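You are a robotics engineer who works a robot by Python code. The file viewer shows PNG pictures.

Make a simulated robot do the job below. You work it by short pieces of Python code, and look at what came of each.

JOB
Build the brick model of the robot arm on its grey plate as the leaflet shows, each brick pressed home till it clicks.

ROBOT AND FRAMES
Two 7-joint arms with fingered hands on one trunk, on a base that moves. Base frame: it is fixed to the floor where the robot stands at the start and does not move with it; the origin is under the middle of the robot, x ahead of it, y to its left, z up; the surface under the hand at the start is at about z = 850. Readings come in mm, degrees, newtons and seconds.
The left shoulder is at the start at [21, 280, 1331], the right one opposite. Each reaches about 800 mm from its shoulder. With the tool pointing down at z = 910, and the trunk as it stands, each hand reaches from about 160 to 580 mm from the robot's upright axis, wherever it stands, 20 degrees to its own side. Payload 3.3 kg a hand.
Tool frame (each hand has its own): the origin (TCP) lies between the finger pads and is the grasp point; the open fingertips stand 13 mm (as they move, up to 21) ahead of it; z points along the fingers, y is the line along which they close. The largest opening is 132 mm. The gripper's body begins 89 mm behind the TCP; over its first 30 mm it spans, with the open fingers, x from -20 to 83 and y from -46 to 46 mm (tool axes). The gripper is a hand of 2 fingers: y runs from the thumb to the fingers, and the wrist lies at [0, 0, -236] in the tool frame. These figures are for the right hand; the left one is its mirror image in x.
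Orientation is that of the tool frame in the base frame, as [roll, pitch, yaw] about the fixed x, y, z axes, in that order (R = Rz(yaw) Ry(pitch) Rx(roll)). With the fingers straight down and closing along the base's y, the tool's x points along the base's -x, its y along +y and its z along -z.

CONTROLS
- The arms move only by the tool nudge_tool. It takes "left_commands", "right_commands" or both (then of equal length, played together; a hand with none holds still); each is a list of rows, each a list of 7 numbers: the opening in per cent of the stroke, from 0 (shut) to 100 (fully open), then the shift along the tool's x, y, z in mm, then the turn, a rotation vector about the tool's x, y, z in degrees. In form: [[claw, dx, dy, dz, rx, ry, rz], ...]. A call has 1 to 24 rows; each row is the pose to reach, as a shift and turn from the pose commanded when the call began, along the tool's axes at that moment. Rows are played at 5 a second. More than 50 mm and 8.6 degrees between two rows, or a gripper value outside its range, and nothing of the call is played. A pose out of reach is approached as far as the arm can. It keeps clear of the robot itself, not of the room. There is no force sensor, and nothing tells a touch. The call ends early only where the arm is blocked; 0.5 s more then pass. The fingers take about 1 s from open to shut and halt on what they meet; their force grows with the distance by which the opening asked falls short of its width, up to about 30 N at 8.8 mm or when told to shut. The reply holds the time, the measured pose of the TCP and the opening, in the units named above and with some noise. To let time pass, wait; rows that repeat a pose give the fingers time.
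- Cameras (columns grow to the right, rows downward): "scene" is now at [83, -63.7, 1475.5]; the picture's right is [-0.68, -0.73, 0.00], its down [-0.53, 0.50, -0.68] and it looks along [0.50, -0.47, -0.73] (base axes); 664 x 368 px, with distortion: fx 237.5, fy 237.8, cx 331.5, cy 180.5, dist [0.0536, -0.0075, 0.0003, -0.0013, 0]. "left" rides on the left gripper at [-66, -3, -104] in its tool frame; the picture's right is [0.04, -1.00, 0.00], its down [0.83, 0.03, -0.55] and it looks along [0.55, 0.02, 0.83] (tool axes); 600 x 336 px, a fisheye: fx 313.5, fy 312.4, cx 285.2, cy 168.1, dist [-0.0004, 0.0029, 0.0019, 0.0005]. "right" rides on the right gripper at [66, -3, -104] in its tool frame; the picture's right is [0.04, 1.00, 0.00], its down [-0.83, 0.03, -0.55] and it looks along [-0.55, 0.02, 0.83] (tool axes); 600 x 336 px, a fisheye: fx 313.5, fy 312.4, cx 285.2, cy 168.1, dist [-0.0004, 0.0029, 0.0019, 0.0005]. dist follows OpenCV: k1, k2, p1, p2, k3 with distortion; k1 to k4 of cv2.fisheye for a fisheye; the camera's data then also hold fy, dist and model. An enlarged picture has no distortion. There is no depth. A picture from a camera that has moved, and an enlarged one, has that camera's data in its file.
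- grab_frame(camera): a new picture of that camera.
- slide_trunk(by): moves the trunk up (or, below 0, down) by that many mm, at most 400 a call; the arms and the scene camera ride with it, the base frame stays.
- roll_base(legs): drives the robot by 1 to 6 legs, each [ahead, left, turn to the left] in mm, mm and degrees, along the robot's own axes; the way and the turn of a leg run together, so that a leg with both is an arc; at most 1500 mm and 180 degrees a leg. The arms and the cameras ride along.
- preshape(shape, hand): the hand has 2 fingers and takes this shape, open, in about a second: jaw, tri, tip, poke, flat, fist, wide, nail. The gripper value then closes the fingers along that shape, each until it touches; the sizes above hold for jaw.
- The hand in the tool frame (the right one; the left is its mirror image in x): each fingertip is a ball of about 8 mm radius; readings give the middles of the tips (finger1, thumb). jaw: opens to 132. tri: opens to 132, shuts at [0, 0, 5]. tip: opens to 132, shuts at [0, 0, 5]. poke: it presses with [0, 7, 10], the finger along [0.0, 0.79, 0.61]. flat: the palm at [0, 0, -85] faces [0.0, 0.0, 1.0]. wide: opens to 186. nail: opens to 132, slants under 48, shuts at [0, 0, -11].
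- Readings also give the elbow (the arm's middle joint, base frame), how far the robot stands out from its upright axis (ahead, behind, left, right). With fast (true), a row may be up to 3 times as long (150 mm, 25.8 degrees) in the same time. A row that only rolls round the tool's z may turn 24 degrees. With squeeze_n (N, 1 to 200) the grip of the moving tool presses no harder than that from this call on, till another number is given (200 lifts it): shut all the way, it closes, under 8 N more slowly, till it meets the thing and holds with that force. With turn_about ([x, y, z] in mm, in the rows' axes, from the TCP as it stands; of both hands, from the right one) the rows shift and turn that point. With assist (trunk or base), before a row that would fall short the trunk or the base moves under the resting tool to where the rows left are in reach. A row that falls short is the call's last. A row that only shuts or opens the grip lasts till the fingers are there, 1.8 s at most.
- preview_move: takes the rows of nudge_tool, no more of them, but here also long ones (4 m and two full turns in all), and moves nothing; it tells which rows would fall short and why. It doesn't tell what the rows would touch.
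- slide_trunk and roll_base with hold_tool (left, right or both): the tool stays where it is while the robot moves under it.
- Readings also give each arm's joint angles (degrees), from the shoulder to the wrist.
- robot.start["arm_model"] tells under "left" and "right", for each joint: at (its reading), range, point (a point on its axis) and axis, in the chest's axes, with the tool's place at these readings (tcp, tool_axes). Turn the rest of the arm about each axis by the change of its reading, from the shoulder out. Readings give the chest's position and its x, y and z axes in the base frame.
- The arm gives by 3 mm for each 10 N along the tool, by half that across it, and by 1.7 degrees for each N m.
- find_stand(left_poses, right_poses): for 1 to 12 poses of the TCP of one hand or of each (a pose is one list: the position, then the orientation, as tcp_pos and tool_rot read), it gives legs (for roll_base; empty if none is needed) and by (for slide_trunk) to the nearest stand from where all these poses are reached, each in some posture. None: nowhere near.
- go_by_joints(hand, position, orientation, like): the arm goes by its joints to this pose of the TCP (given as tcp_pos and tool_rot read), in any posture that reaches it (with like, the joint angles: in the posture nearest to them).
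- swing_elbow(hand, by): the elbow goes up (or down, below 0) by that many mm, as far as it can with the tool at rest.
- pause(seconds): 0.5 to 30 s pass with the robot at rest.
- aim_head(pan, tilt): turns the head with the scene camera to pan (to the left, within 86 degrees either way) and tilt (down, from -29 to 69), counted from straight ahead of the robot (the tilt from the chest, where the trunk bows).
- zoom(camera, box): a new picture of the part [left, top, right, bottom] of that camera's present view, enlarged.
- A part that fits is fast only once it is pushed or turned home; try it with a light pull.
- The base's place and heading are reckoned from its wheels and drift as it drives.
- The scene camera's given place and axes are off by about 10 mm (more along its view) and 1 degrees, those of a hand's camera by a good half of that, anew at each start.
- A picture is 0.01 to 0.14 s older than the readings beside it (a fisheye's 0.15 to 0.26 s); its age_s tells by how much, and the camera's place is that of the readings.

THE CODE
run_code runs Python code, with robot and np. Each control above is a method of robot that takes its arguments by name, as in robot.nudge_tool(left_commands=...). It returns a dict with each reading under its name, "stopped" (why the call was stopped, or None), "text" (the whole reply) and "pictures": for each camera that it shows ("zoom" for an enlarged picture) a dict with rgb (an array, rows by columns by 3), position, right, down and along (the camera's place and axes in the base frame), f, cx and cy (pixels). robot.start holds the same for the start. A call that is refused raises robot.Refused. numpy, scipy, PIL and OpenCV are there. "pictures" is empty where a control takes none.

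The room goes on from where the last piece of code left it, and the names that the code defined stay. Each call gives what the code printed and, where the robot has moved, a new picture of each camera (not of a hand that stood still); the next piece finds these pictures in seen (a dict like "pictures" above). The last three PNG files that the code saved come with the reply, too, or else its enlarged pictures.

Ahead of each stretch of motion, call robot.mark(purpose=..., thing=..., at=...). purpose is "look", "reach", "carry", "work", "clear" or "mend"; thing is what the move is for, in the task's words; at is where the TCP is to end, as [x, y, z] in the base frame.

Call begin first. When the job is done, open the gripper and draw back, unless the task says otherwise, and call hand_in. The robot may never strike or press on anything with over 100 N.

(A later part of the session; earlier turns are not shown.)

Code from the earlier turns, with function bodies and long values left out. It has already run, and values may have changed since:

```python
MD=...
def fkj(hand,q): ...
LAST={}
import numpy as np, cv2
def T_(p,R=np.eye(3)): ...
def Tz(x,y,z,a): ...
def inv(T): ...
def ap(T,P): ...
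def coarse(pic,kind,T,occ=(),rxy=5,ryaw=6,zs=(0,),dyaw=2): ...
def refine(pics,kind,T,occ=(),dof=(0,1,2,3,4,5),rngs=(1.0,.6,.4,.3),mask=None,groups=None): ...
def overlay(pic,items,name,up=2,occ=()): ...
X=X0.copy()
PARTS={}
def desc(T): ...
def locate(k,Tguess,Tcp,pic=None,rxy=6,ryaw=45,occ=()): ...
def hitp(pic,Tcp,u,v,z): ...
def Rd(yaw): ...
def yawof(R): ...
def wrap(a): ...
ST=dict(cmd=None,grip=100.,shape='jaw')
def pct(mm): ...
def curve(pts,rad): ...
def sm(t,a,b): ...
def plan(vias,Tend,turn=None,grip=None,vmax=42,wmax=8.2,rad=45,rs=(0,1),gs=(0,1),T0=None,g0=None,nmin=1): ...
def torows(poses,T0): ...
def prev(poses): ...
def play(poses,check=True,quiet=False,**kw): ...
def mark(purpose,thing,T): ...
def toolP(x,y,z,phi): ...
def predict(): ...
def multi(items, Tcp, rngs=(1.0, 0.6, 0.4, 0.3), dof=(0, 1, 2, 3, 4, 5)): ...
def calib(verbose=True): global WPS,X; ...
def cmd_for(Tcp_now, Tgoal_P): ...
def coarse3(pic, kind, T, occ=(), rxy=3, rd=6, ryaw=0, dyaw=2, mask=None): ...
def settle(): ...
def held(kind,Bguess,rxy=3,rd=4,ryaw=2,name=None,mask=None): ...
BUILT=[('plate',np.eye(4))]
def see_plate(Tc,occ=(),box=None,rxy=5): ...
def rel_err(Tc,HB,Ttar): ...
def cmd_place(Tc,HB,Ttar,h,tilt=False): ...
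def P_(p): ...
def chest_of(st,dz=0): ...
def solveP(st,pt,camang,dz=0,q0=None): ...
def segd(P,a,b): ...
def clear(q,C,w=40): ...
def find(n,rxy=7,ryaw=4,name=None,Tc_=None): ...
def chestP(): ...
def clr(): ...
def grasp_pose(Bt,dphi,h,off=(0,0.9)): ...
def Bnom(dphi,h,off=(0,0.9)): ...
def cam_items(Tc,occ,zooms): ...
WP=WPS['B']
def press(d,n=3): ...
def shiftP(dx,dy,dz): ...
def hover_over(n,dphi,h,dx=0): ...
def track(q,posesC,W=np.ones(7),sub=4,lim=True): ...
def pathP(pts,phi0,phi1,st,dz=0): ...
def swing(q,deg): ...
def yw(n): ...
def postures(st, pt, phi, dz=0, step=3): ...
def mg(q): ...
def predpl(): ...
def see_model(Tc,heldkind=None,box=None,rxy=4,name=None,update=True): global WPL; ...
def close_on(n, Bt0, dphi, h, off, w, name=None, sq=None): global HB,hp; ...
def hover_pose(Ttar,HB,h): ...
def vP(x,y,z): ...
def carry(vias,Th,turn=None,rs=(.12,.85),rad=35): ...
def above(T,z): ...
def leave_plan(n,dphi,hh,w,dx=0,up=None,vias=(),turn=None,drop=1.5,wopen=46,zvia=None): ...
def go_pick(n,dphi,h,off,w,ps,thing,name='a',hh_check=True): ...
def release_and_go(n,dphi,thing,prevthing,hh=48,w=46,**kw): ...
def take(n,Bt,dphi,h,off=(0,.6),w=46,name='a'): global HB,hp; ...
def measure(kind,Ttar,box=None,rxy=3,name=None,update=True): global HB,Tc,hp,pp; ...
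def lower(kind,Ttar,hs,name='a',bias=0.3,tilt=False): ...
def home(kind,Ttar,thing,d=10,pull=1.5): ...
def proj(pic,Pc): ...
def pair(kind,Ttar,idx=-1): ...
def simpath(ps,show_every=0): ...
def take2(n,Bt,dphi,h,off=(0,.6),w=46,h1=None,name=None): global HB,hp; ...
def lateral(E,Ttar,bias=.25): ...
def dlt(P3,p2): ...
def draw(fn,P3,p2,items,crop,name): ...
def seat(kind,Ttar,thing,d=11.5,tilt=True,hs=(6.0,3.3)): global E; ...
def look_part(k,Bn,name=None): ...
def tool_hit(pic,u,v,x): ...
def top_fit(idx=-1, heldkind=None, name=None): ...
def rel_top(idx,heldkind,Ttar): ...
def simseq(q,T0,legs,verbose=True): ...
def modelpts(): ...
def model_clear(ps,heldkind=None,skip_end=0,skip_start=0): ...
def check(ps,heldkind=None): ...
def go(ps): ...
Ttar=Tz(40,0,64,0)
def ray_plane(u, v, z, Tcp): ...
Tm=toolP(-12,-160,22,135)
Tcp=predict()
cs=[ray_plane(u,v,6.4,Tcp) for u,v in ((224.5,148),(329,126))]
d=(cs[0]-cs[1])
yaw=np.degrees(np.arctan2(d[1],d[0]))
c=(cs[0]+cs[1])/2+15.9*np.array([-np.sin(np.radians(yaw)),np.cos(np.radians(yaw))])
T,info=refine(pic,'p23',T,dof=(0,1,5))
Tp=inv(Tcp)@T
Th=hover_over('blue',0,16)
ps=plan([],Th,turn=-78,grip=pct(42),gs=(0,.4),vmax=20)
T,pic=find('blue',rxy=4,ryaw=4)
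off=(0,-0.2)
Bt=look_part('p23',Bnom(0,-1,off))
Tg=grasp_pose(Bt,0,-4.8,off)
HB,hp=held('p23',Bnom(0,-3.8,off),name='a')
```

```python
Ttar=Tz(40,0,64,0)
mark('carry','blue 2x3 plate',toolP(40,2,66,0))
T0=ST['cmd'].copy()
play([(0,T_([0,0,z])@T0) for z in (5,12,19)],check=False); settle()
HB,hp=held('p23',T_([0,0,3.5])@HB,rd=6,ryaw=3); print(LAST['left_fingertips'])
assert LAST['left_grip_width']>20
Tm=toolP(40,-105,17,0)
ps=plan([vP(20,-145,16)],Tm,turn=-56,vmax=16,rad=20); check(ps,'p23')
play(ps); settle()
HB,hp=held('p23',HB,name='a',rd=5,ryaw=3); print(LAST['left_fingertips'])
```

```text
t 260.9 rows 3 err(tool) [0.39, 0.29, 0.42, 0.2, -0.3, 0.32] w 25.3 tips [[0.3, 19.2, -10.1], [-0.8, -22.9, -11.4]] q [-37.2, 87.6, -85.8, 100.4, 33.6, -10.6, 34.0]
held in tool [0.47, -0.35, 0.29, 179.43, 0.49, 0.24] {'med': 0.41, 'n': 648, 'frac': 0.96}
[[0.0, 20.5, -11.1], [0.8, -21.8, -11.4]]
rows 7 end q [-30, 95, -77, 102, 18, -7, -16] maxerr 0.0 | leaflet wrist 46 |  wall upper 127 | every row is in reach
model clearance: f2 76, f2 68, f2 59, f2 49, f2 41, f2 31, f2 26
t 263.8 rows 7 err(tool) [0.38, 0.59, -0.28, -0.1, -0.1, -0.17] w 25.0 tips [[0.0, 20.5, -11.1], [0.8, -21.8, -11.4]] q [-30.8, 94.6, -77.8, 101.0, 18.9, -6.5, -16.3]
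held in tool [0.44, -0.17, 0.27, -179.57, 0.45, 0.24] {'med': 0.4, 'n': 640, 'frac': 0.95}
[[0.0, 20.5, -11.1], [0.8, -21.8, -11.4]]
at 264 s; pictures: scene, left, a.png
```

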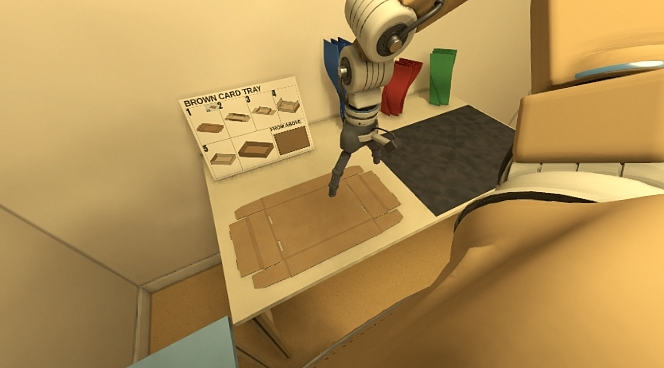

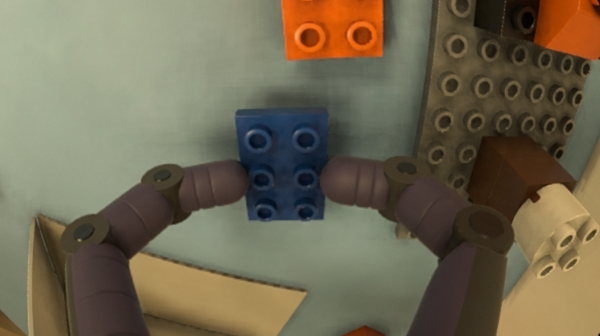

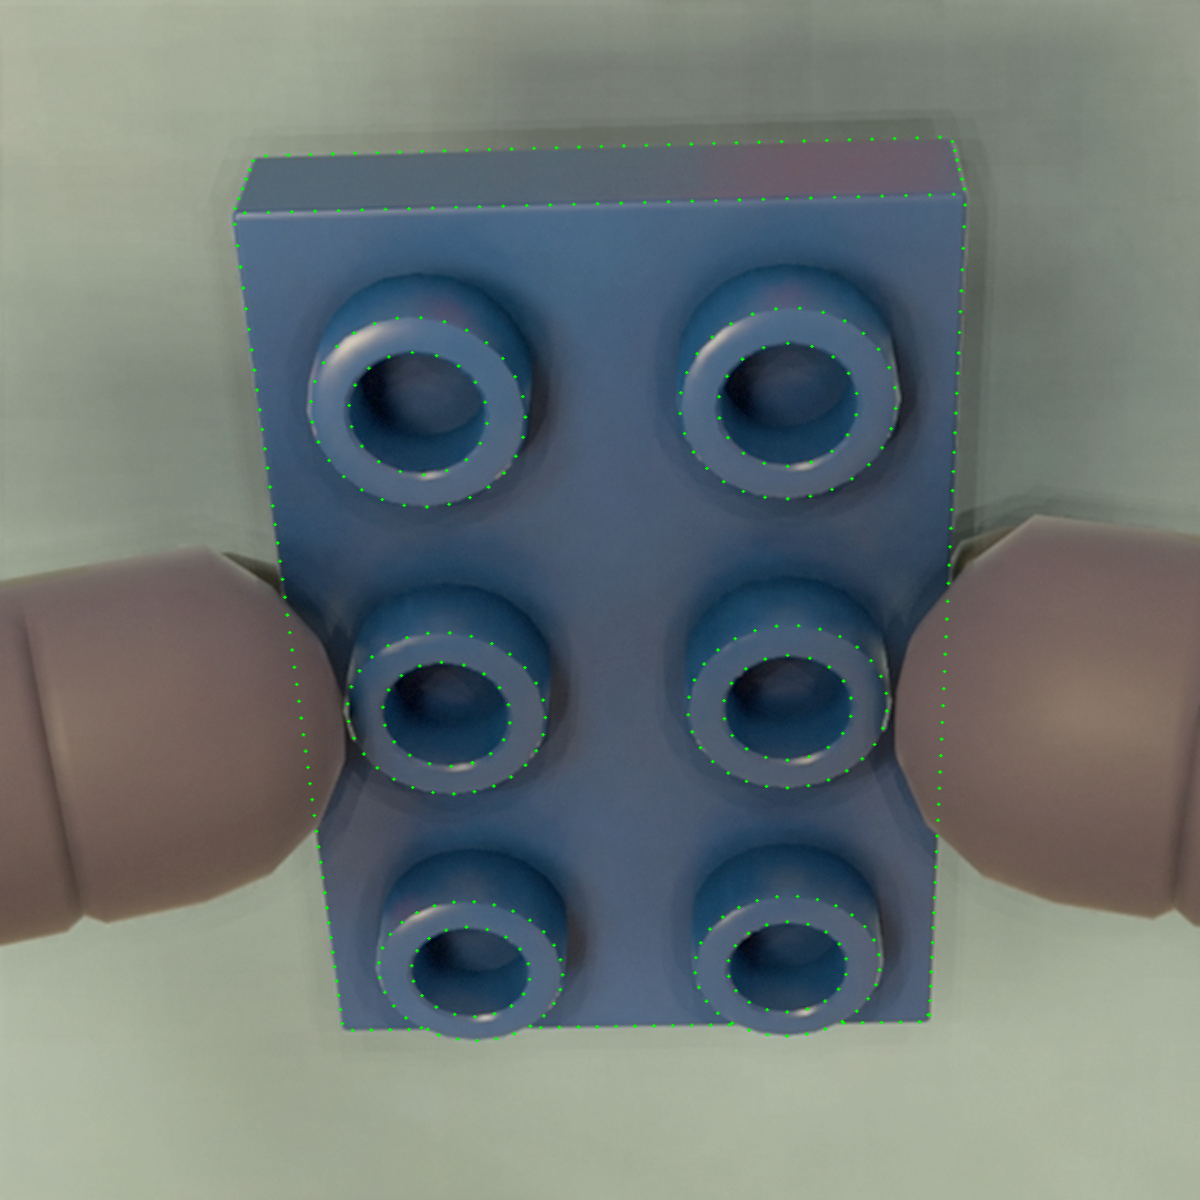

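```python
WPL=WP@Tz(0.3,-0.5,0,0.2)
Th=hover_pose(Ttar,HB,10); print(desc(inv(WP)@Th))
ps=plan([vP(40,-88,84),above(Th,84)],Th,vmax=20,rad=18); check(ps,'p23')
go(ps)
E=measure('p23',Ttar,name='a',rxy=5)
```

```text
[39.86, -0.54, 74.27, 180.0, 0.0, 0.44]
rows 10 end q [-31, 104, -78, 87, 21, 14, -7] maxerr 0.0 | leaflet wrist 46 |  wall f2 37 | every row is in reach
model clearance: f2 20, f2 17, f2 21, f2b 30, f2b 21, f2b 5, f2b 0, f2b 0, f2b -1, f2b -2
t 266.7 rows 10 err(tool) [0.47, -1.08, -0.71, -0.2, -0.1, 0.27] w 25.0 tips [[0.0, 20.5, -11.1], [0.8, -21.8, -11.4]] q [-30.8, 103.0, -79.5, 86.0, 21.4, 15.0, -6.9]
leaflet hand 122, wall f2 36 elbow [121. -84. 553.]
plate {'med': 0.21, 'n': 814, 'frac': 0.86} f 800.8
plate in table frame [1.16, 1.38, 1.26, 0.07, 0.1, 0.07]
held in tool [0.42, -0.19, 0.35, -179.43, 0.43, 0.27] {'med': 0.37, 'n': 640, 'frac': 0.95}
>>> brick rel target [-0.7, -0.77, 9.53, 0.41, -0.43, -0.18]  cmd-read [0.32, -0.91, -0.81, -0.1, -0.1, 0.27]
at 268 s; pictures: scene, left, a.png
```

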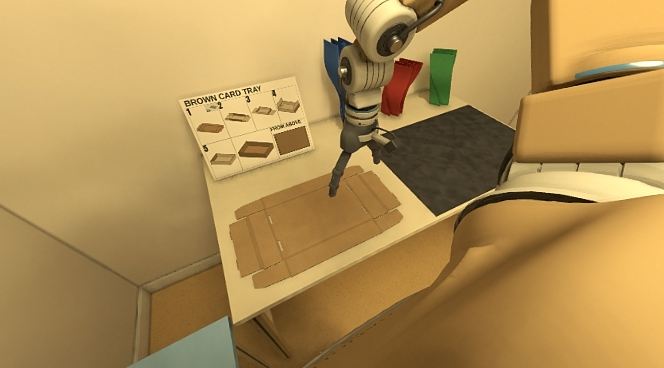

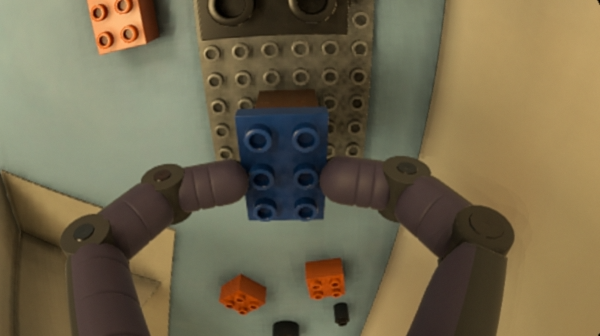

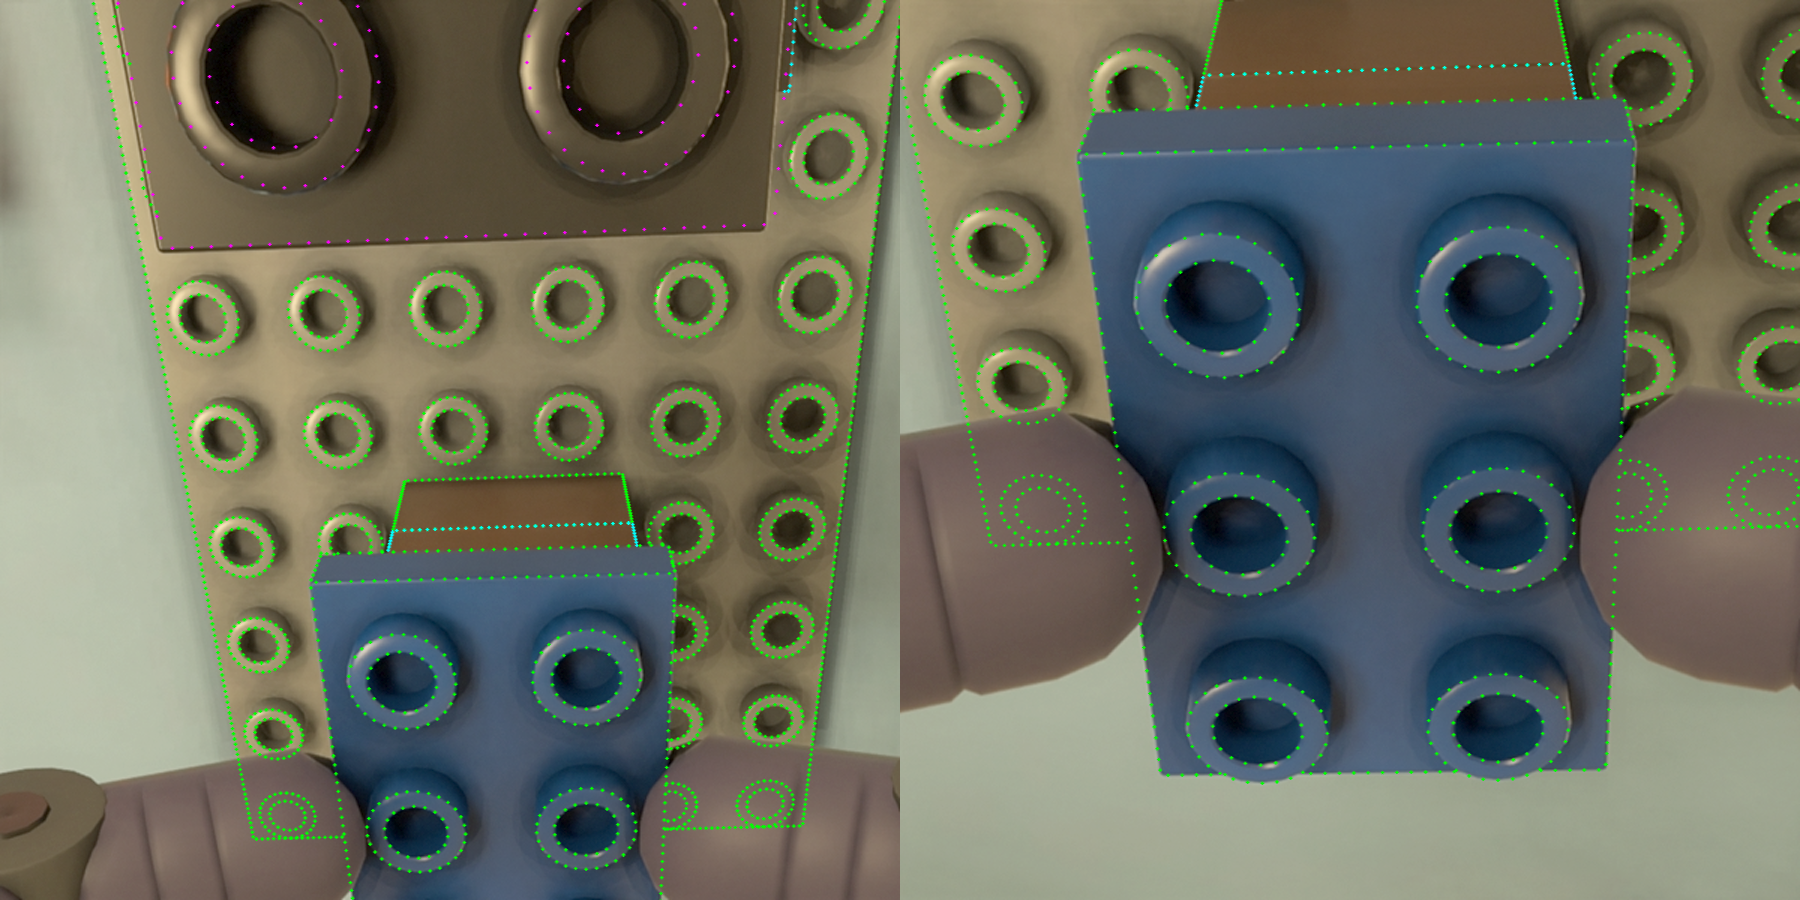

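```python
E=lower('p23',Ttar,[6.5,4.0],bias=.3,name='a'); print('lateral',lateral(E,Ttar))
```

```text
t 268.2 rows 2 err(tool) [-1.78, -1.75, -0.04, -0.3, -0.1, -0.25] w 25.0 tips [[0.0, 20.5, -11.1], [0.8, -21.8, -11.4]] q [-30.6, 102.1, -78.6, 85.1, 20.2, 15.1, -6.6]
plate {'med': 0.21, 'n': 796, 'frac': 0.86} f 772.7
plate in table frame [-0.46, 1.99, -0.06, 0.04, 0.09, 0.16]
held in tool [0.41, -0.19, 0.34, -179.41, 0.41, 0.28] {'med': 0.38, 'n': 639, 'frac': 0.95}
>>> brick rel target [0.1, 0.23, 4.75, 0.35, -0.3, 0.33]  cmd-read [-1.5, -1.87, -0.24, -0.2, -0.2, -0.15]
lateral 0.2724052527567527
at 269 s; pictures: scene, left, a.png
```

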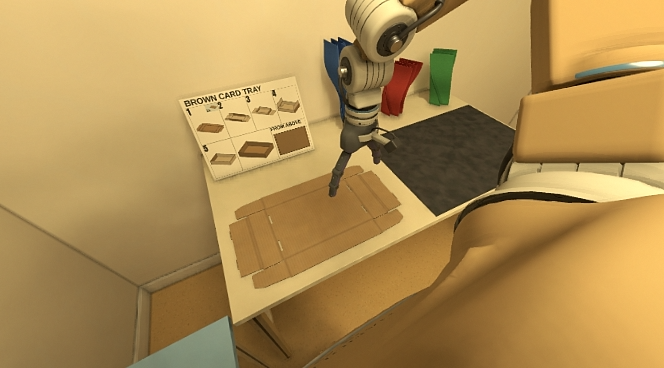

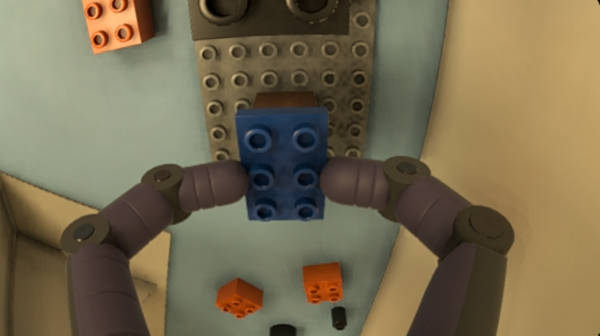

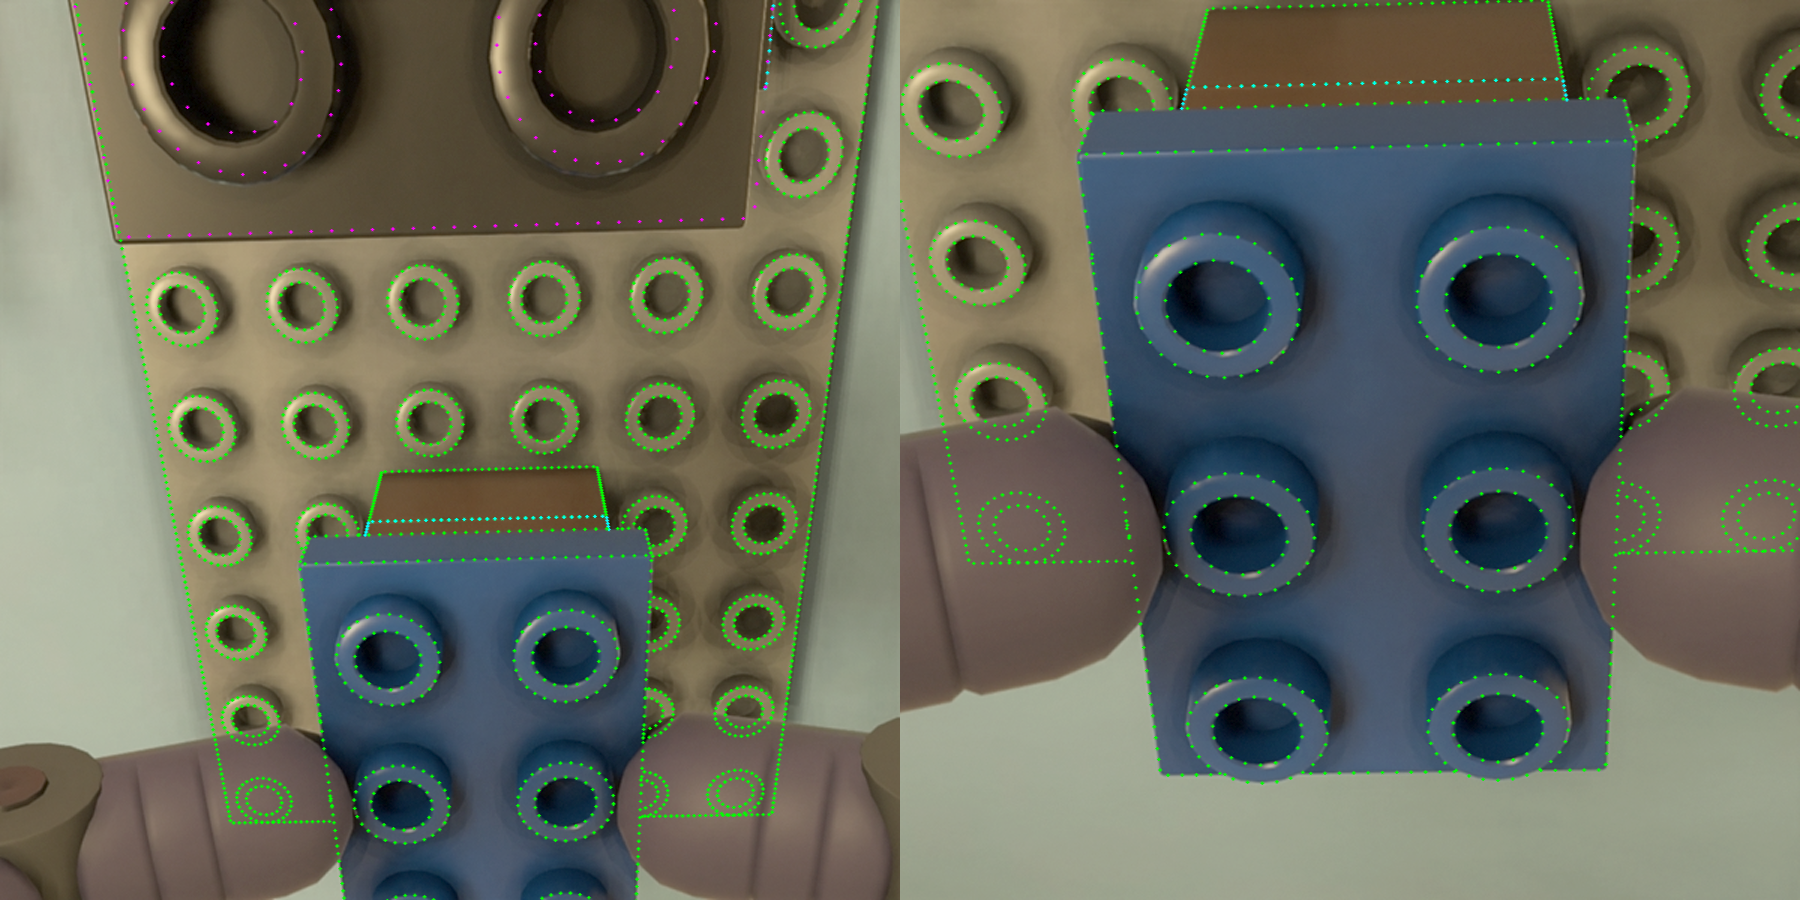

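```python
mark('work','blue 2x3 plate',hover_pose(Ttar,HB,0))
play([(0,shiftP(.1,-.1,-2)),(0,shiftP(.1,-.1,-4.5))],check=False); settle()
E=measure('p23',Ttar,name='a'); print('lateral',lateral(E,Ttar),LAST['left_fingertips'])
```

```text
t 269.3 rows 2 err(tool) [0.09, -1.04, -1.54, -0.1, -0.2, -0.15] w 25.7 tips [[0.0, 20.5, -11.1], [0.0, -21.8, -12.1]] q [-30.6, 101.7, -78.0, 84.8, 19.4, 15.0, -6.9]
plate {'med': 0.21, 'n': 782, 'frac': 0.81} f 757.0
plate in table frame [1.04, 1.27, -0.59, 0.13, 0.07, 0.3]
held in tool [0.25, -0.06, -0.28, -179.32, 2.04, 0.39] {'med': 0.37, 'n': 648, 'frac': 0.96}
>>> brick rel target [0.2, 0.03, 2.5, 0.45, -1.91, 0.07]  cmd-read [0.14, -1.17, -1.34, -0.1, -0.2, -0.15]
lateral 0.05597384762664177 [[0.0, 20.5, -11.1], [0.0, -21.8, -12.1]]
at 270 s; pictures: scene, left, a.png
```

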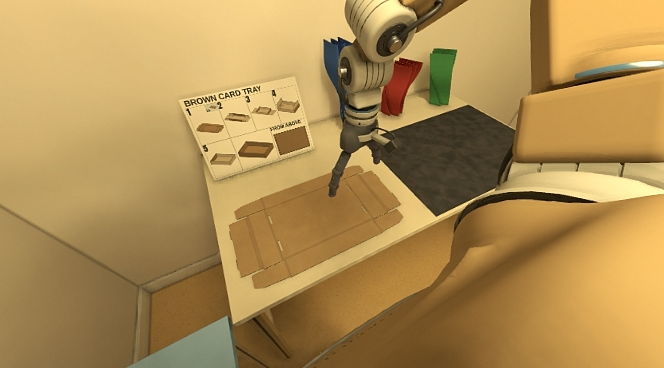

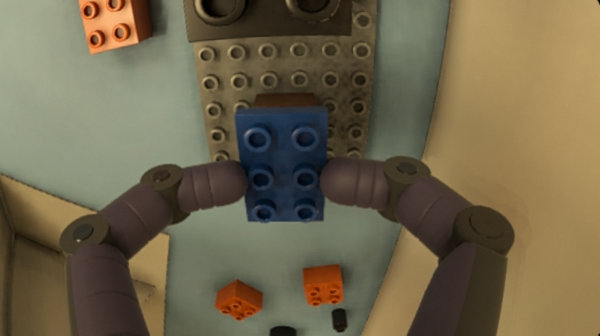

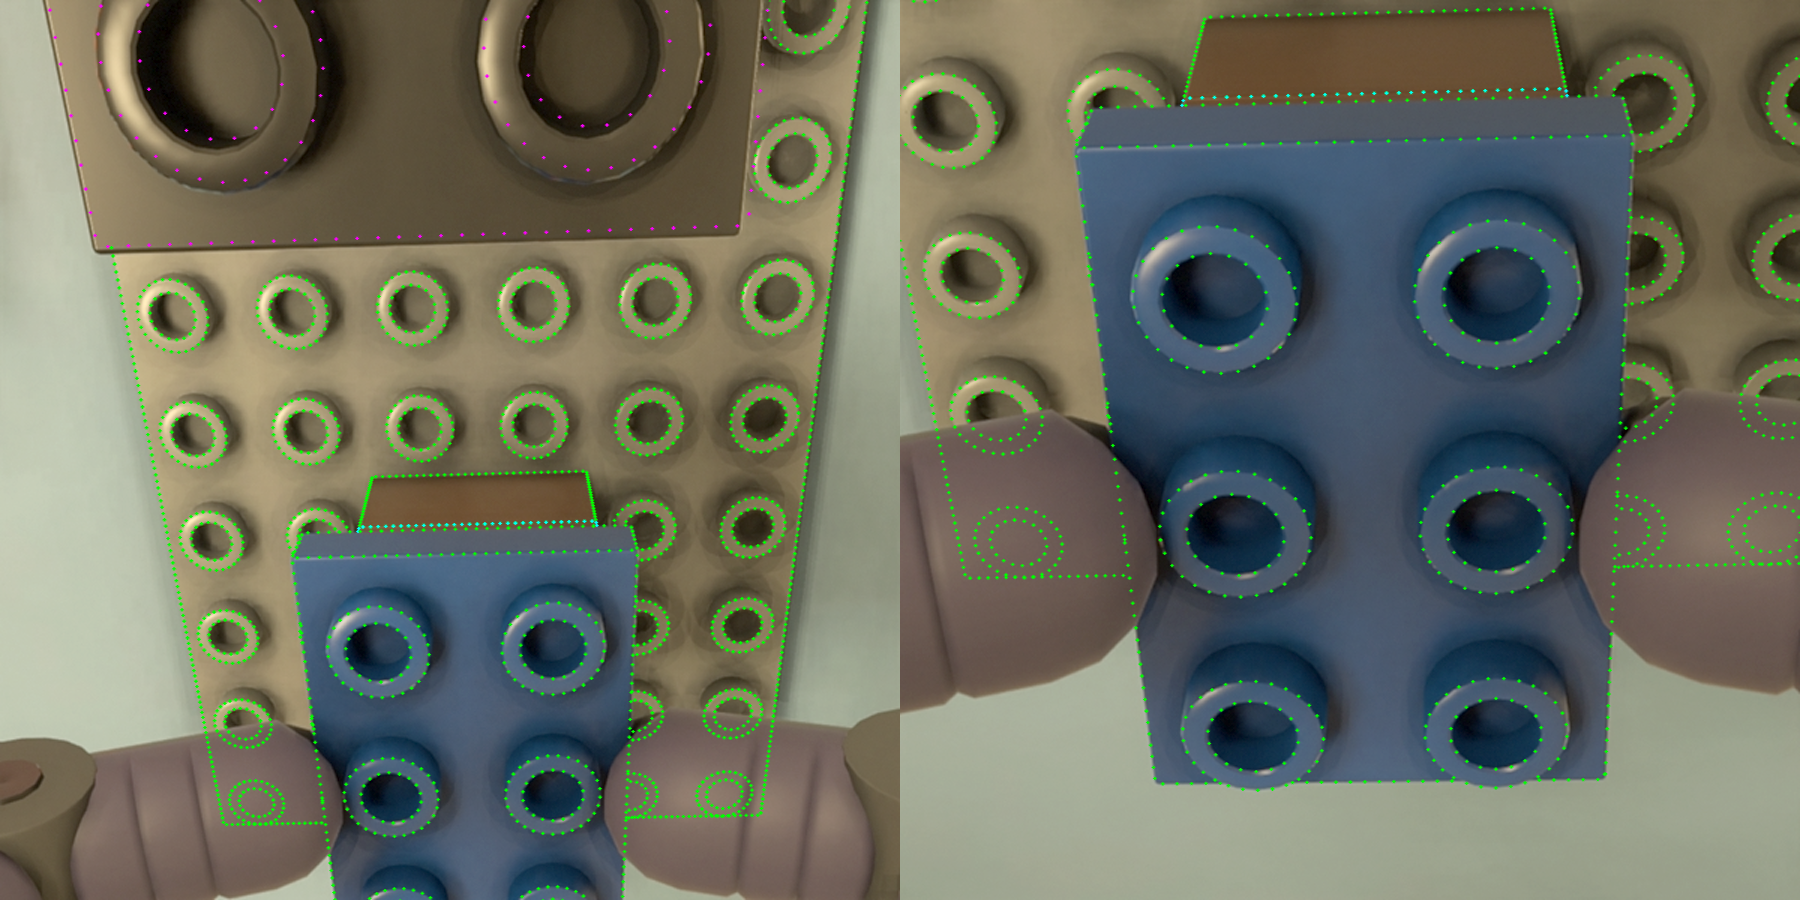

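```python
T1=shiftP(0,0,1.2); T2=shiftP(8.3,0,1.0)
play([(pct(40),T1),(pct(40),T2),(0,T2),(0,T2)],check=False,squeeze_n=6); settle()
HB=T_([-8.3,0,-.6])@HB
E=measure('p23',Ttar,name='a'); print('lateral',lateral(E,Ttar),LAST['left_fingertips'])
if lateral(E,Ttar)<.7 and E[2,3]<3.8:
    play([(0,shiftP(0,0,-z)) for z in (3.5,7,10.5)],check=False,squeeze_n=14); settle()
    E=measure('p23',Ttar,name='a'); print('lateral',lateral(E,Ttar),LAST['left_fingertips'])
```

```text
t 271.9 rows 4 err(tool) [0.15, -0.28, -0.24, -0.1, -0.2, -0.15] w 28.1 tips [[-0.4, 20.0, -12.0], [0.0, -21.8, -12.1]] q [-30.2, 102.3, -76.4, 85.9, 17.5, 14.5, -7.1]
plate {'med': 0.22, 'n': 931, 'frac': 0.87} f 760.9
plate in table frame [2.37, 0.21, -0.23, 0.0, 0.1, -0.03]
held in tool [-6.77, 0.18, -0.7, -179.46, 2.03, 0.65] {'med': 0.39, 'n': 653, 'frac': 0.96}
>>> brick rel target [0.15, -0.04, 2.5, 0.34, -1.93, 0.15]  cmd-read [0.15, -0.28, -0.24, -0.2, -0.2, -0.15]
lateral 0.1064330147884984 [[-0.4, 20.0, -12.0], [0.0, -21.8, -12.1]]
t 273.3 rows 3 err(tool) [0.01, -0.11, -6.04, 0.0, -0.3, -0.05] w 29.7 tips [[0.1, 21.3, -12.3], [0.3, -21.9, -12.4]] q [-30.1, 101.0, -75.4, 84.5, 16.2, 14.7, -7.6]
plate {'med': 0.22, 'n': 935, 'frac': 0.88} f 737.5
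plate in table frame [2.14, -0.18, 0.03, 0.08, 0.04, -0.03]
held in tool [-6.9, 0.47, -2.85, -179.99, 0.54, 0.57] {'med': 0.38, 'n': 657, 'frac': 0.97}
>>> brick rel target [0.2, -0.02, -0.44, -0.07, -0.28, 0.13]  cmd-read [0.01, -0.11, -5.94, 0.0, -0.3, -0.05]
lateral 0.060265150582425354 [[0.1, 21.3, -12.3], [0.3, -21.9, -12.4]]
at 274 s; pictures: scene, left, a.png
```

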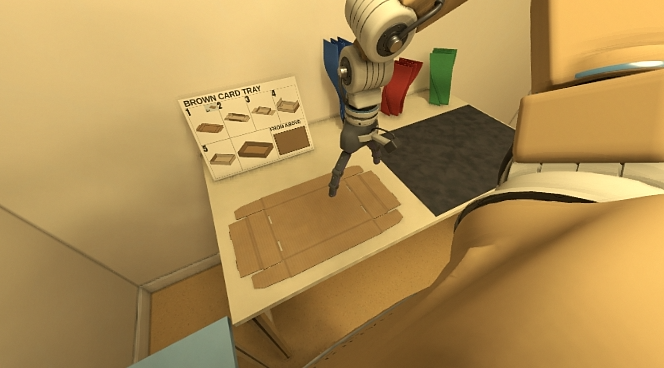

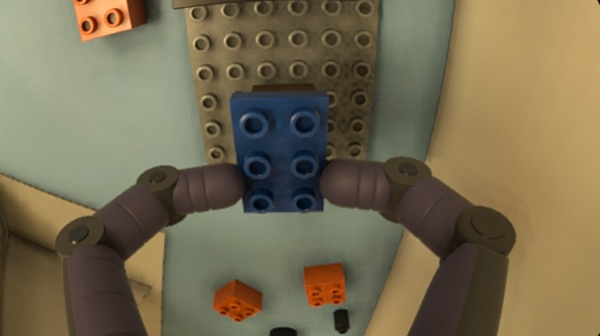

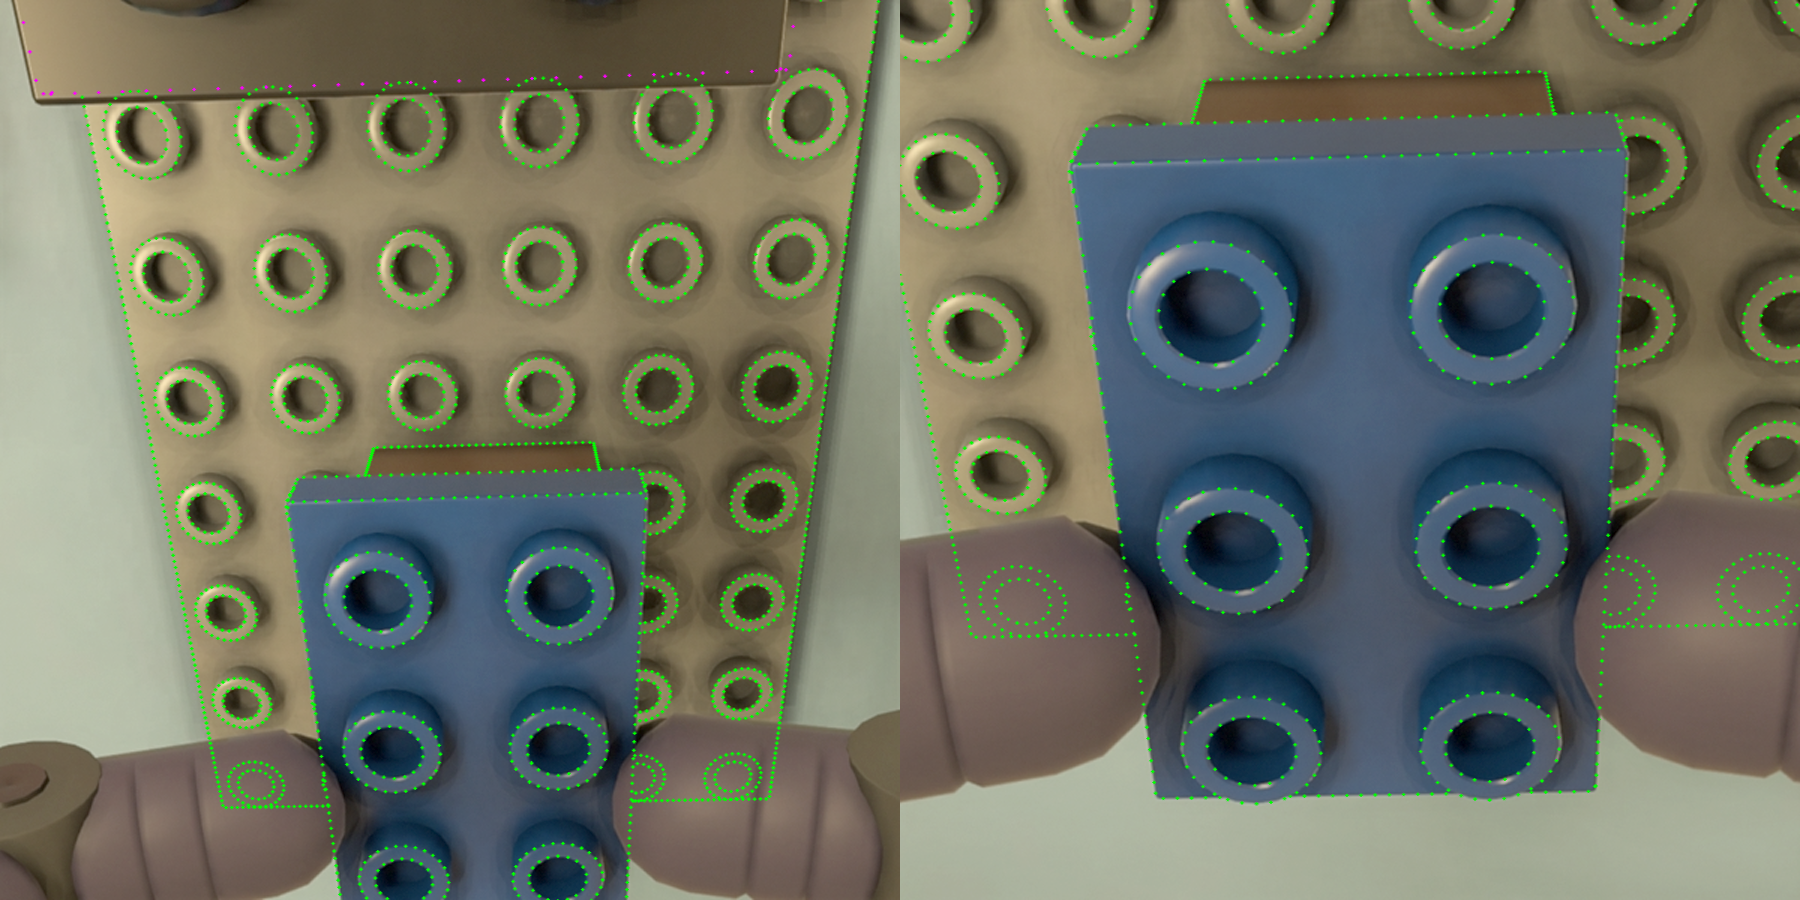

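```python
play([(0,shiftP(0,0,4.5)),(0,shiftP(0,0,9.5))],check=False); settle()
E=measure('p23',Ttar,update=False)
assert E[2,3]<0.3
BUILT.append(('p23',Ttar.copy())); PARTS.pop('blue')
T0=shiftP(0,0,-1.5)
mark('clear','blue 2x3 plate',T_([0,0,40])@T0)
play([(0,T0),(pct(46),T0),(pct(48),T_([0,0,14])@T0),(pct(54),T_([0,0,40])@T0)],check=False,squeeze_n=200)
r=robot.preshape(shape='jaw',hand='left'); LAST.update({k:v for k,v in r.items() if k!='pictures'}); ST['grip']=100; ST['shape']='jaw'
Tc,pp=see_model(predpl(),name='a')
for dphi in (0,90):
    Th=hover_over('r1',dphi,48)
    ps=plan([vP(170,-5,104),above(Th,82)],Th,grip=pct(46),gs=(0,.5),rs=(.3,.92),rad=30); check(ps)
```

```text
t 274.7 rows 2 err(tool) [-0.71, -0.79, -0.24, -0.2, -0.1, -0.25] w 26.5 tips [[-1.0, 20.0, -10.7], [0.1, -21.0, -12.1]] q [-30.2, 101.8, -76.4, 85.5, 17.4, 14.5, -7.3]
plate {'med': 0.21, 'n': 897, 'frac': 0.88} f 752.8
plate in table frame [1.37, 0.53, 1.13, 0.02, 0.08, 0.09]
held in tool [-6.85, 0.21, 0.11, -179.8, 0.44, 0.62] {'med': 0.34, 'n': 645, 'frac': 0.95}
>>> brick rel target [0.15, -0.01, -0.28, -0.03, -0.32, 0.15]  cmd-read [-0.8, -0.75, -0.64, -0.2, -0.2, -0.25]
t 277.2 rows 4 err(tool) [-1.87, -0.19, 0.36, -0.2, -0.2, -0.25] w 52.4 tips [[-0.1, 35.5, -6.7], [-0.7, -35.8, -7.6]] q [-29.9, 108.7, -82.0, 91.1, 23.1, 15.3, -5.5]
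plate {'med': 0.22, 'n': 1119, 'frac': 1.0} f 928.8
plate in table frame [0.62, -0.12, -0.26, -0.03, 0.14, 0.07]
rows 9 end q [-64, 109, 5, 89, -27, 8, -25] maxerr 19.0 | leaflet hand 88 |  wall f2 37 | every row is in reach
model clearance: f2b 42, f2b 44, f2b 71, f1b 104, cam 132, cam 154, cam 181, cam 185, cam 180
rows 13 end q [-64, 111, 3, 88, -27, 11, 66] maxerr 22.4 | leaflet hand 88 |  wall f2 37 | every row is in reach
model clearance: f2b 45, f2b 41, f2b 49, f2b 65, f2b 81, f2b 101, f2b 122, f2 138, f2 155, f2 173, f2 187, f2 185, f2 185
at 278 s; pictures: scene, left, a.png
```

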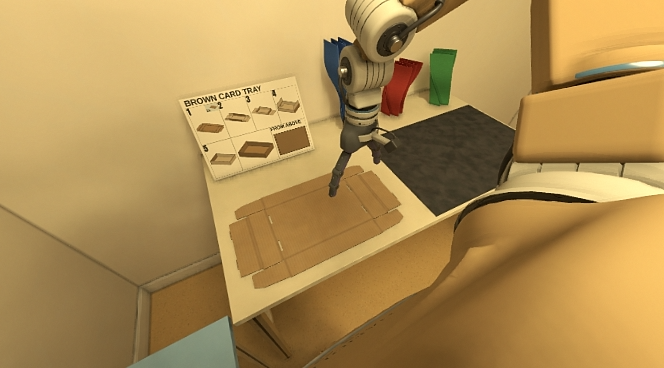

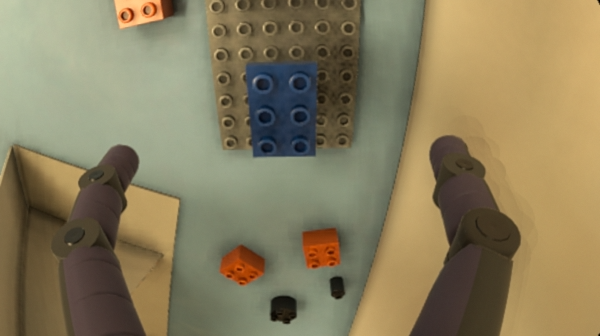

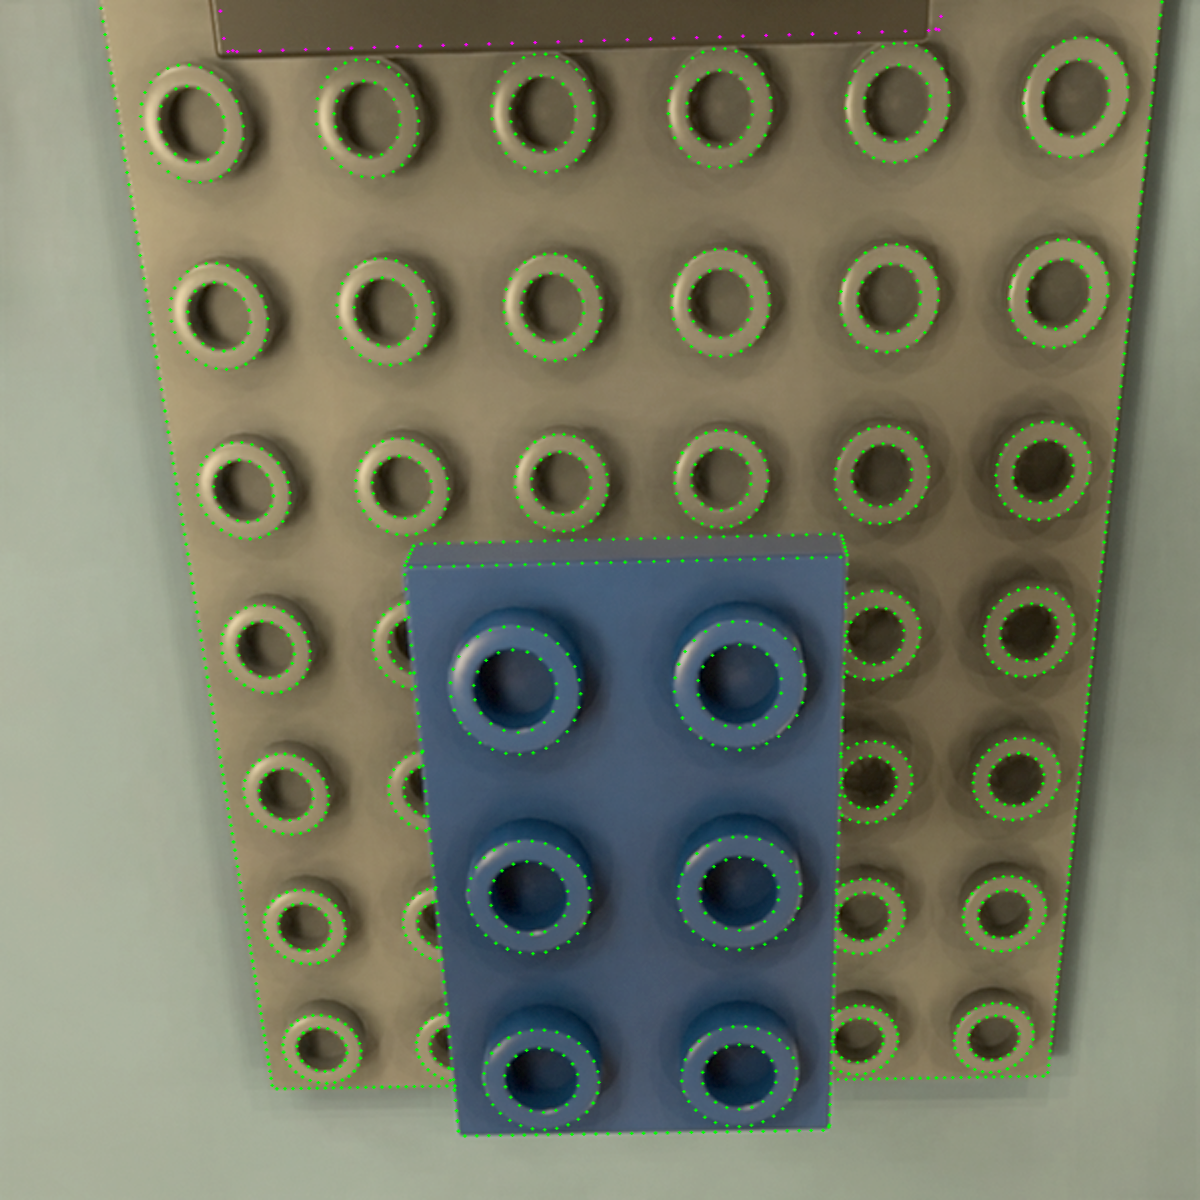

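```python
print(MD['left'][5]); print(LAST['left_joint angles'], desc(chestP()))
Th=hover_over('r1',0,48)
ps=plan([vP(170,-5,104),above(Th,82)],Th,grip=pct(46),gs=(0,.5),rs=(.3,.92),rad=30,vmax=21)
ps2=ps+plan([],hover_over('r1',0,17),T0=Th,vmax=16)
o=simpath(ps2,1)
ps=plan([vP(170,-5,104),above(Th,82)],Th,grip=pct(46),gs=(0,.5),rs=(.3,.92),rad=30)
print(prev(ps+plan([],hover_over('r1',0,17),T0=Th,vmax=16)))
```

```text
[[ -66.  170.]
 [ -23.  147.]
 [-147.  147.]
 [   2.  144.]
 [ -84.   84.]
 [-115.  115.]
 [-172.  172.]]
[-29.8, 108.8, -82.0, 91.0, 23.1, 15.4, -5.4] [233.17, -642.32, 520.18, -0.07, 0.21, 15.41]
     [ 57.  -0. 103.] [-30, 110, -79, 93, 21, 14, -6] 0.0 leaflet hand 109, wall f2 37
     [ 74.  -1. 103.] [-30, 111, -76, 95, 17, 14, -5] 0.0 leaflet hand 102, wall f2 37
     [ 94.  -2. 103.] [-31, 113, -72, 97, 14, 13, -4] 0.0 leaflet hand 95, wall f2 38
     [115.  -3. 103.] [-31, 114, -67, 98, 10, 12, -4] 0.0 leaflet hand 90, wall f2 39
     [135.  -4. 104.] [-32, 115, -62, 99, 6, 12, -3] 0.0 leaflet hand 88, wall f2 40
     [156.  -4. 104.] [-33, 115, -57, 100, 3, 11, -4] 0.0 leaflet hand 89, wall f2 41
     [176.  -5. 102.] [-35, 116, -51, 100, -1, 11, -5] 0.0 leaflet hand 94, wall f2 42
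     [196.  -5. 100.] [-38, 116, -45, 99, -4, 11, -6] 0.0 leaflet hand 100, wall f2 42
     [217.  -6.  97.] [-41, 116, -39, 98, -7, 11, -8] 0.0 leaflet hand 106, wall f2 43
     [237.  -6.  94.] [-45, 116, -32, 97, -10, 11, -9] 0.0 leaflet hand 112, wall f2 44
     [257.  -6.  91.] [-49, 117, -26, 96, -11, 12, -9] 0.0 leaflet hand 118, wall f2 45
     [277.  -6.  87.] [-54, 119, -20, 94, -12, 13, -10] 0.0 leaflet hand 125, wall f2 46
     [297.  -7.  83.] [-59, 121, -15, 92, -12, 14, -10] 0.0 leaflet hand 131, wall f2 47
     [311.  -7.  68.] [-66, 118, -3, 88, -19, 13, -15] 0.0 leaflet wrist 133, wall f2 48
     [313.  -7.  55.] [-66, 117, -3, 88, -19, 12, -18] 12.7 leaflet wrist 131, wall f2 48
     [313.  -7.  48.] [-66, 116, -3, 88, -19, 11, -19] 18.3 leaflet wrist 129, wall f2 48
     [313.  -7.  39.] [-66, 115, -2, 88, -19, 11, -20] 25.7 leaflet wrist 127, wall f2 48
     [313.  -7.  24.] [-66, 109, 1, 91, -19, 5, -24] 34.3 leaflet wrist 110, wall f2 56
     [313.  -7.  17.] [-66, 113, -7, 92, -10, 5, -20] 41.4 leaflet wrist 106, wall f2 57
every row is in reach
left fingertips at the last pose, as now bent (base frame): [[481.0, -766.0, 863.0], [577.0, -879.0, 863.0]]
at 278 s; pictures: scene
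```

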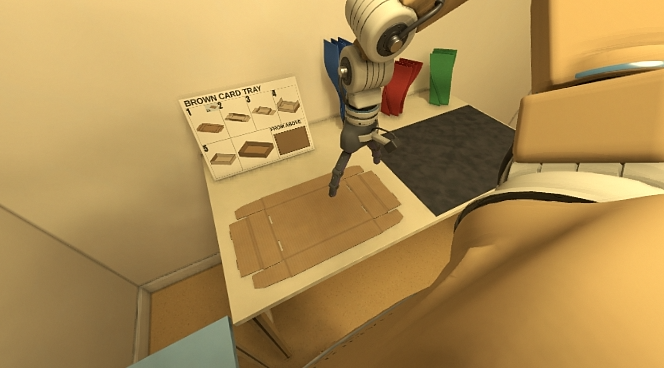

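```python
def selfmotion(TP,q0,step=5,n=30):
    C=chestP(); T=inv(C)@TP; rg=MD['left'][5]; sv=rg.copy(); rg[:,0]-=200; rg[:,1]+=200; out=[]
    try:
        q=track(q0,[T],sub=12)[-1][0]
        for sg in (1,-1):
            qq=q.copy(); npv=None; lst=[]
            for i in range(n):
                nn=np.linalg.svd(fkj('left',qq)[3])[2][-1]; nn=nn*sg*np.sign(nn[0]+1e-9) if npv is None else nn*np.sign(nn@npv); npv=nn
                qq,e=track(qq+nn*step,[T],sub=1)[-1]; lst.append((qq.copy(),e))
            out=out+lst if sg==1 else lst[::-1]+[(q,0)]+out
    finally: rg[:]=sv
    return out
for h in (82,17):
    print('h',h); TP=inv(WP)@hover_over('r1',0,h)
    for q,e in selfmotion(TP,o[11][0])[::3]:
        rg=MD['left'][5]; m=np.minimum(q-rg[:,0],rg[:,1]-q).min(); el=ap(chestP(),fkj('left',q)[2])[3]
        print('  ',q.round().astype(int).tolist(),'margin %.0f err %.1f'%(m,e),'elbow',el.round(),clear(q,chestP()))
```

```text
h 82
   [-110, 162, -80, 77, 81, -18, 43] margin -44 err 0.0 elbow [ 384. -189.  422.] leaflet upper 95, wall f2 49
   [-104, 161, -72, 79, 74, -11, 39] margin -38 err 0.0 elbow [ 387. -182.  446.] leaflet upper 120, wall f2 49
   [-98, 159, -64, 82, 66, -4, 34] margin -32 err 0.0 elbow [ 387. -174.  470.] leaflet hand 135, wall f2 49
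   [-92, 156, -57, 84, 58, 1, 29] margin -26 err 0.0 elbow [ 381. -163.  494.] leaflet hand 135, wall f2 49
   [-87, 153, -50, 86, 49, 6, 24] margin -21 err 0.0 elbow [ 372. -152.  515.] leaflet hand 135, wall f2 49
   [-82, 149, -44, 87, 39, 9, 18] margin -16 err 0.0 elbow [ 358. -141.  535.] leaflet hand 135, wall f2 49
   [-77, 144, -38, 89, 30, 12, 12] margin -11 err 0.0 elbow [ 341. -129.  550.] leaflet hand 135, wall f2 49
   [-72, 139, -31, 90, 19, 14, 6] margin -6 err 0.0 elbow [ 320. -117.  562.] leaflet hand 135, wall f2 49
   [-68, 134, -25, 90, 9, 15, 0] margin -2 err 0.0 elbow [ 298. -107.  568.] leaflet hand 135, wall f2 49
   [-65, 129, -19, 90, -1, 15, -6] margin 1 err 0.0 elbow [274. -97. 570.] leaflet hand 135, wall f2 49
   [-62, 123, -12, 90, -12, 15, -12] margin 4 err 0.0 elbow [251. -88. 567.] leaflet hand 135, wall f2 49
   [-61, 117, -5, 89, -22, 13, -18] margin 5 err 0.0 elbow [228. -82. 560.] leaflet hand 135, wall f2 49
   [-61, 112, 3, 88, -31, 12, -24] margin 5 err 0.0 elbow [207. -77. 549.] leaflet hand 135, wall f2 49
   [-64, 107, 13, 87, -39, 9, -28] margin 2 err 0.0 elbow [190. -75. 536.] leaflet hand 135, wall f2 49
   [-69, 103, 24, 86, -45, 7, -32] margin -3 err 0.0 elbow [178. -74. 524.] leaflet hand 135, wall f2 49
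   [-76, 101, 36, 86, -50, 5, -35] margin -10 err 0.0 elbow [170. -74. 514.] leaflet hand 135, wall f2 49
   [-85, 99, 48, 85, -53, 4, -37] margin -19 err 0.0 elbow [165. -74. 507.] leaflet hand 135, wall f2 49
   [-94, 99, 59, 84, -55, 2, -38] margin -28 err 0.0 elbow [161. -75. 500.] leaflet hand 135, wall f2 49
   [-103, 98, 70, 84, -57, 1, -40] margin -37 err 0.0 elbow [157. -75. 495.] leaflet hand 135, wall f2 49
   [-113, 98, 82, 84, -59, 0, -41] margin -47 err 0.0 elbow [155. -76. 490.] leaflet hand 135, wall f2 49
   [-122, 98, 93, 83, -61, -1, -42] margin -56 err 0.0 elbow [152. -77. 485.] leaflet hand 135, wall f2 49
h 17
   [-146, 107, 113, 70, -56, -3, -49] margin -80 err 0.0 elbow [168. -86. 436.] leaflet fore 111, wall f2 49
   [-138, 106, 101, 71, -53, -1, -46] margin -72 err 0.0 elbow [173. -84. 444.] leaflet fore 115, wall f2 49
   [-130, 106, 89, 72, -50, 1, -44] margin -64 err 0.0 elbow [178. -82. 452.] leaflet fore 118, wall f2 49
   [-122, 106, 78, 73, -46, 3, -41] margin -56 err 0.0 elbow [184. -81. 459.] leaflet fore 121, wall f2 49
   [-114, 106, 66, 74, -43, 5, -38] margin -48 err 0.0 elbow [190. -80. 466.] leaflet fore 122, wall f2 49
   [-106, 107, 54, 75, -39, 7, -35] margin -40 err 0.0 elbow [197. -79. 473.] leaflet fore 123, wall f2 49
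   [-99, 109, 43, 76, -34, 9, -31] margin -33 err 0.0 elbow [206. -79. 481.] leaflet fore 124, wall f2 49
   [-93, 112, 31, 77, -29, 10, -27] margin -27 err 0.0 elbow [218. -79. 489.] leaflet fore 123, wall f2 49
   [-89, 115, 20, 77, -22, 12, -22] margin -23 err 0.0 elbow [232. -81. 496.] leaflet fore 122, wall f2 49
   [-86, 119, 10, 78, -14, 13, -16] margin -20 err 0.0 elbow [248. -84. 502.] leaflet fore 121, wall f2 49
   [-85, 124, 1, 79, -6, 14, -10] margin -19 err 0.0 elbow [267. -90. 506.] leaflet fore 120, wall f2 49
   [-85, 129, -7, 79, 4, 14, -3] margin -19 err 0.0 elbow [286. -97. 507.] leaflet fore 120, wall f2 49
   [-87, 134, -15, 78, 13, 14, 4] margin -21 err 0.0 elbow [ 305. -106.  503.] leaflet fore 121, wall f2 49
   [-89, 139, -22, 77, 22, 12, 11] margin -23 err 0.0 elbow [ 323. -117.  496.] leaflet fore 122, wall f2 49
   [-93, 143, -30, 76, 32, 10, 18] margin -27 err 0.0 elbow [ 338. -128.  485.] leaflet fore 123, wall f2 49
   [-97, 147, -37, 75, 40, 6, 25] margin -31 err 0.0 elbow [ 351. -140.  471.] leaflet fore 121, wall f2 49
   [-101, 151, -44, 73, 49, 2, 32] margin -35 err 0.0 elbow [ 360. -152.  454.] leaflet fore 117, wall f2 49
   [-105, 155, -52, 70, 56, -3, 38] margin -39 err 0.0 elbow [ 366. -164.  436.] leaflet fore 107, wall f2 49
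   [-110, 158, -60, 68, 63, -9, 45] margin -44 err 0.0 elbow [ 368. -175.  417.] leaflet upper 92, wall f2 49
   [-115, 160, -68, 66, 69, -16, 51] margin -49 err 0.0 elbow [ 366. -184.  398.] leaflet upper 71, wall f2 49
   [-120, 162, -77, 63, 74, -24, 56] margin -54 err 0.0 elbow [ 361. -193.  380.] leaflet upper 51, wall f2 49
at 278 s; pictures: none, as the robot has not moved
```

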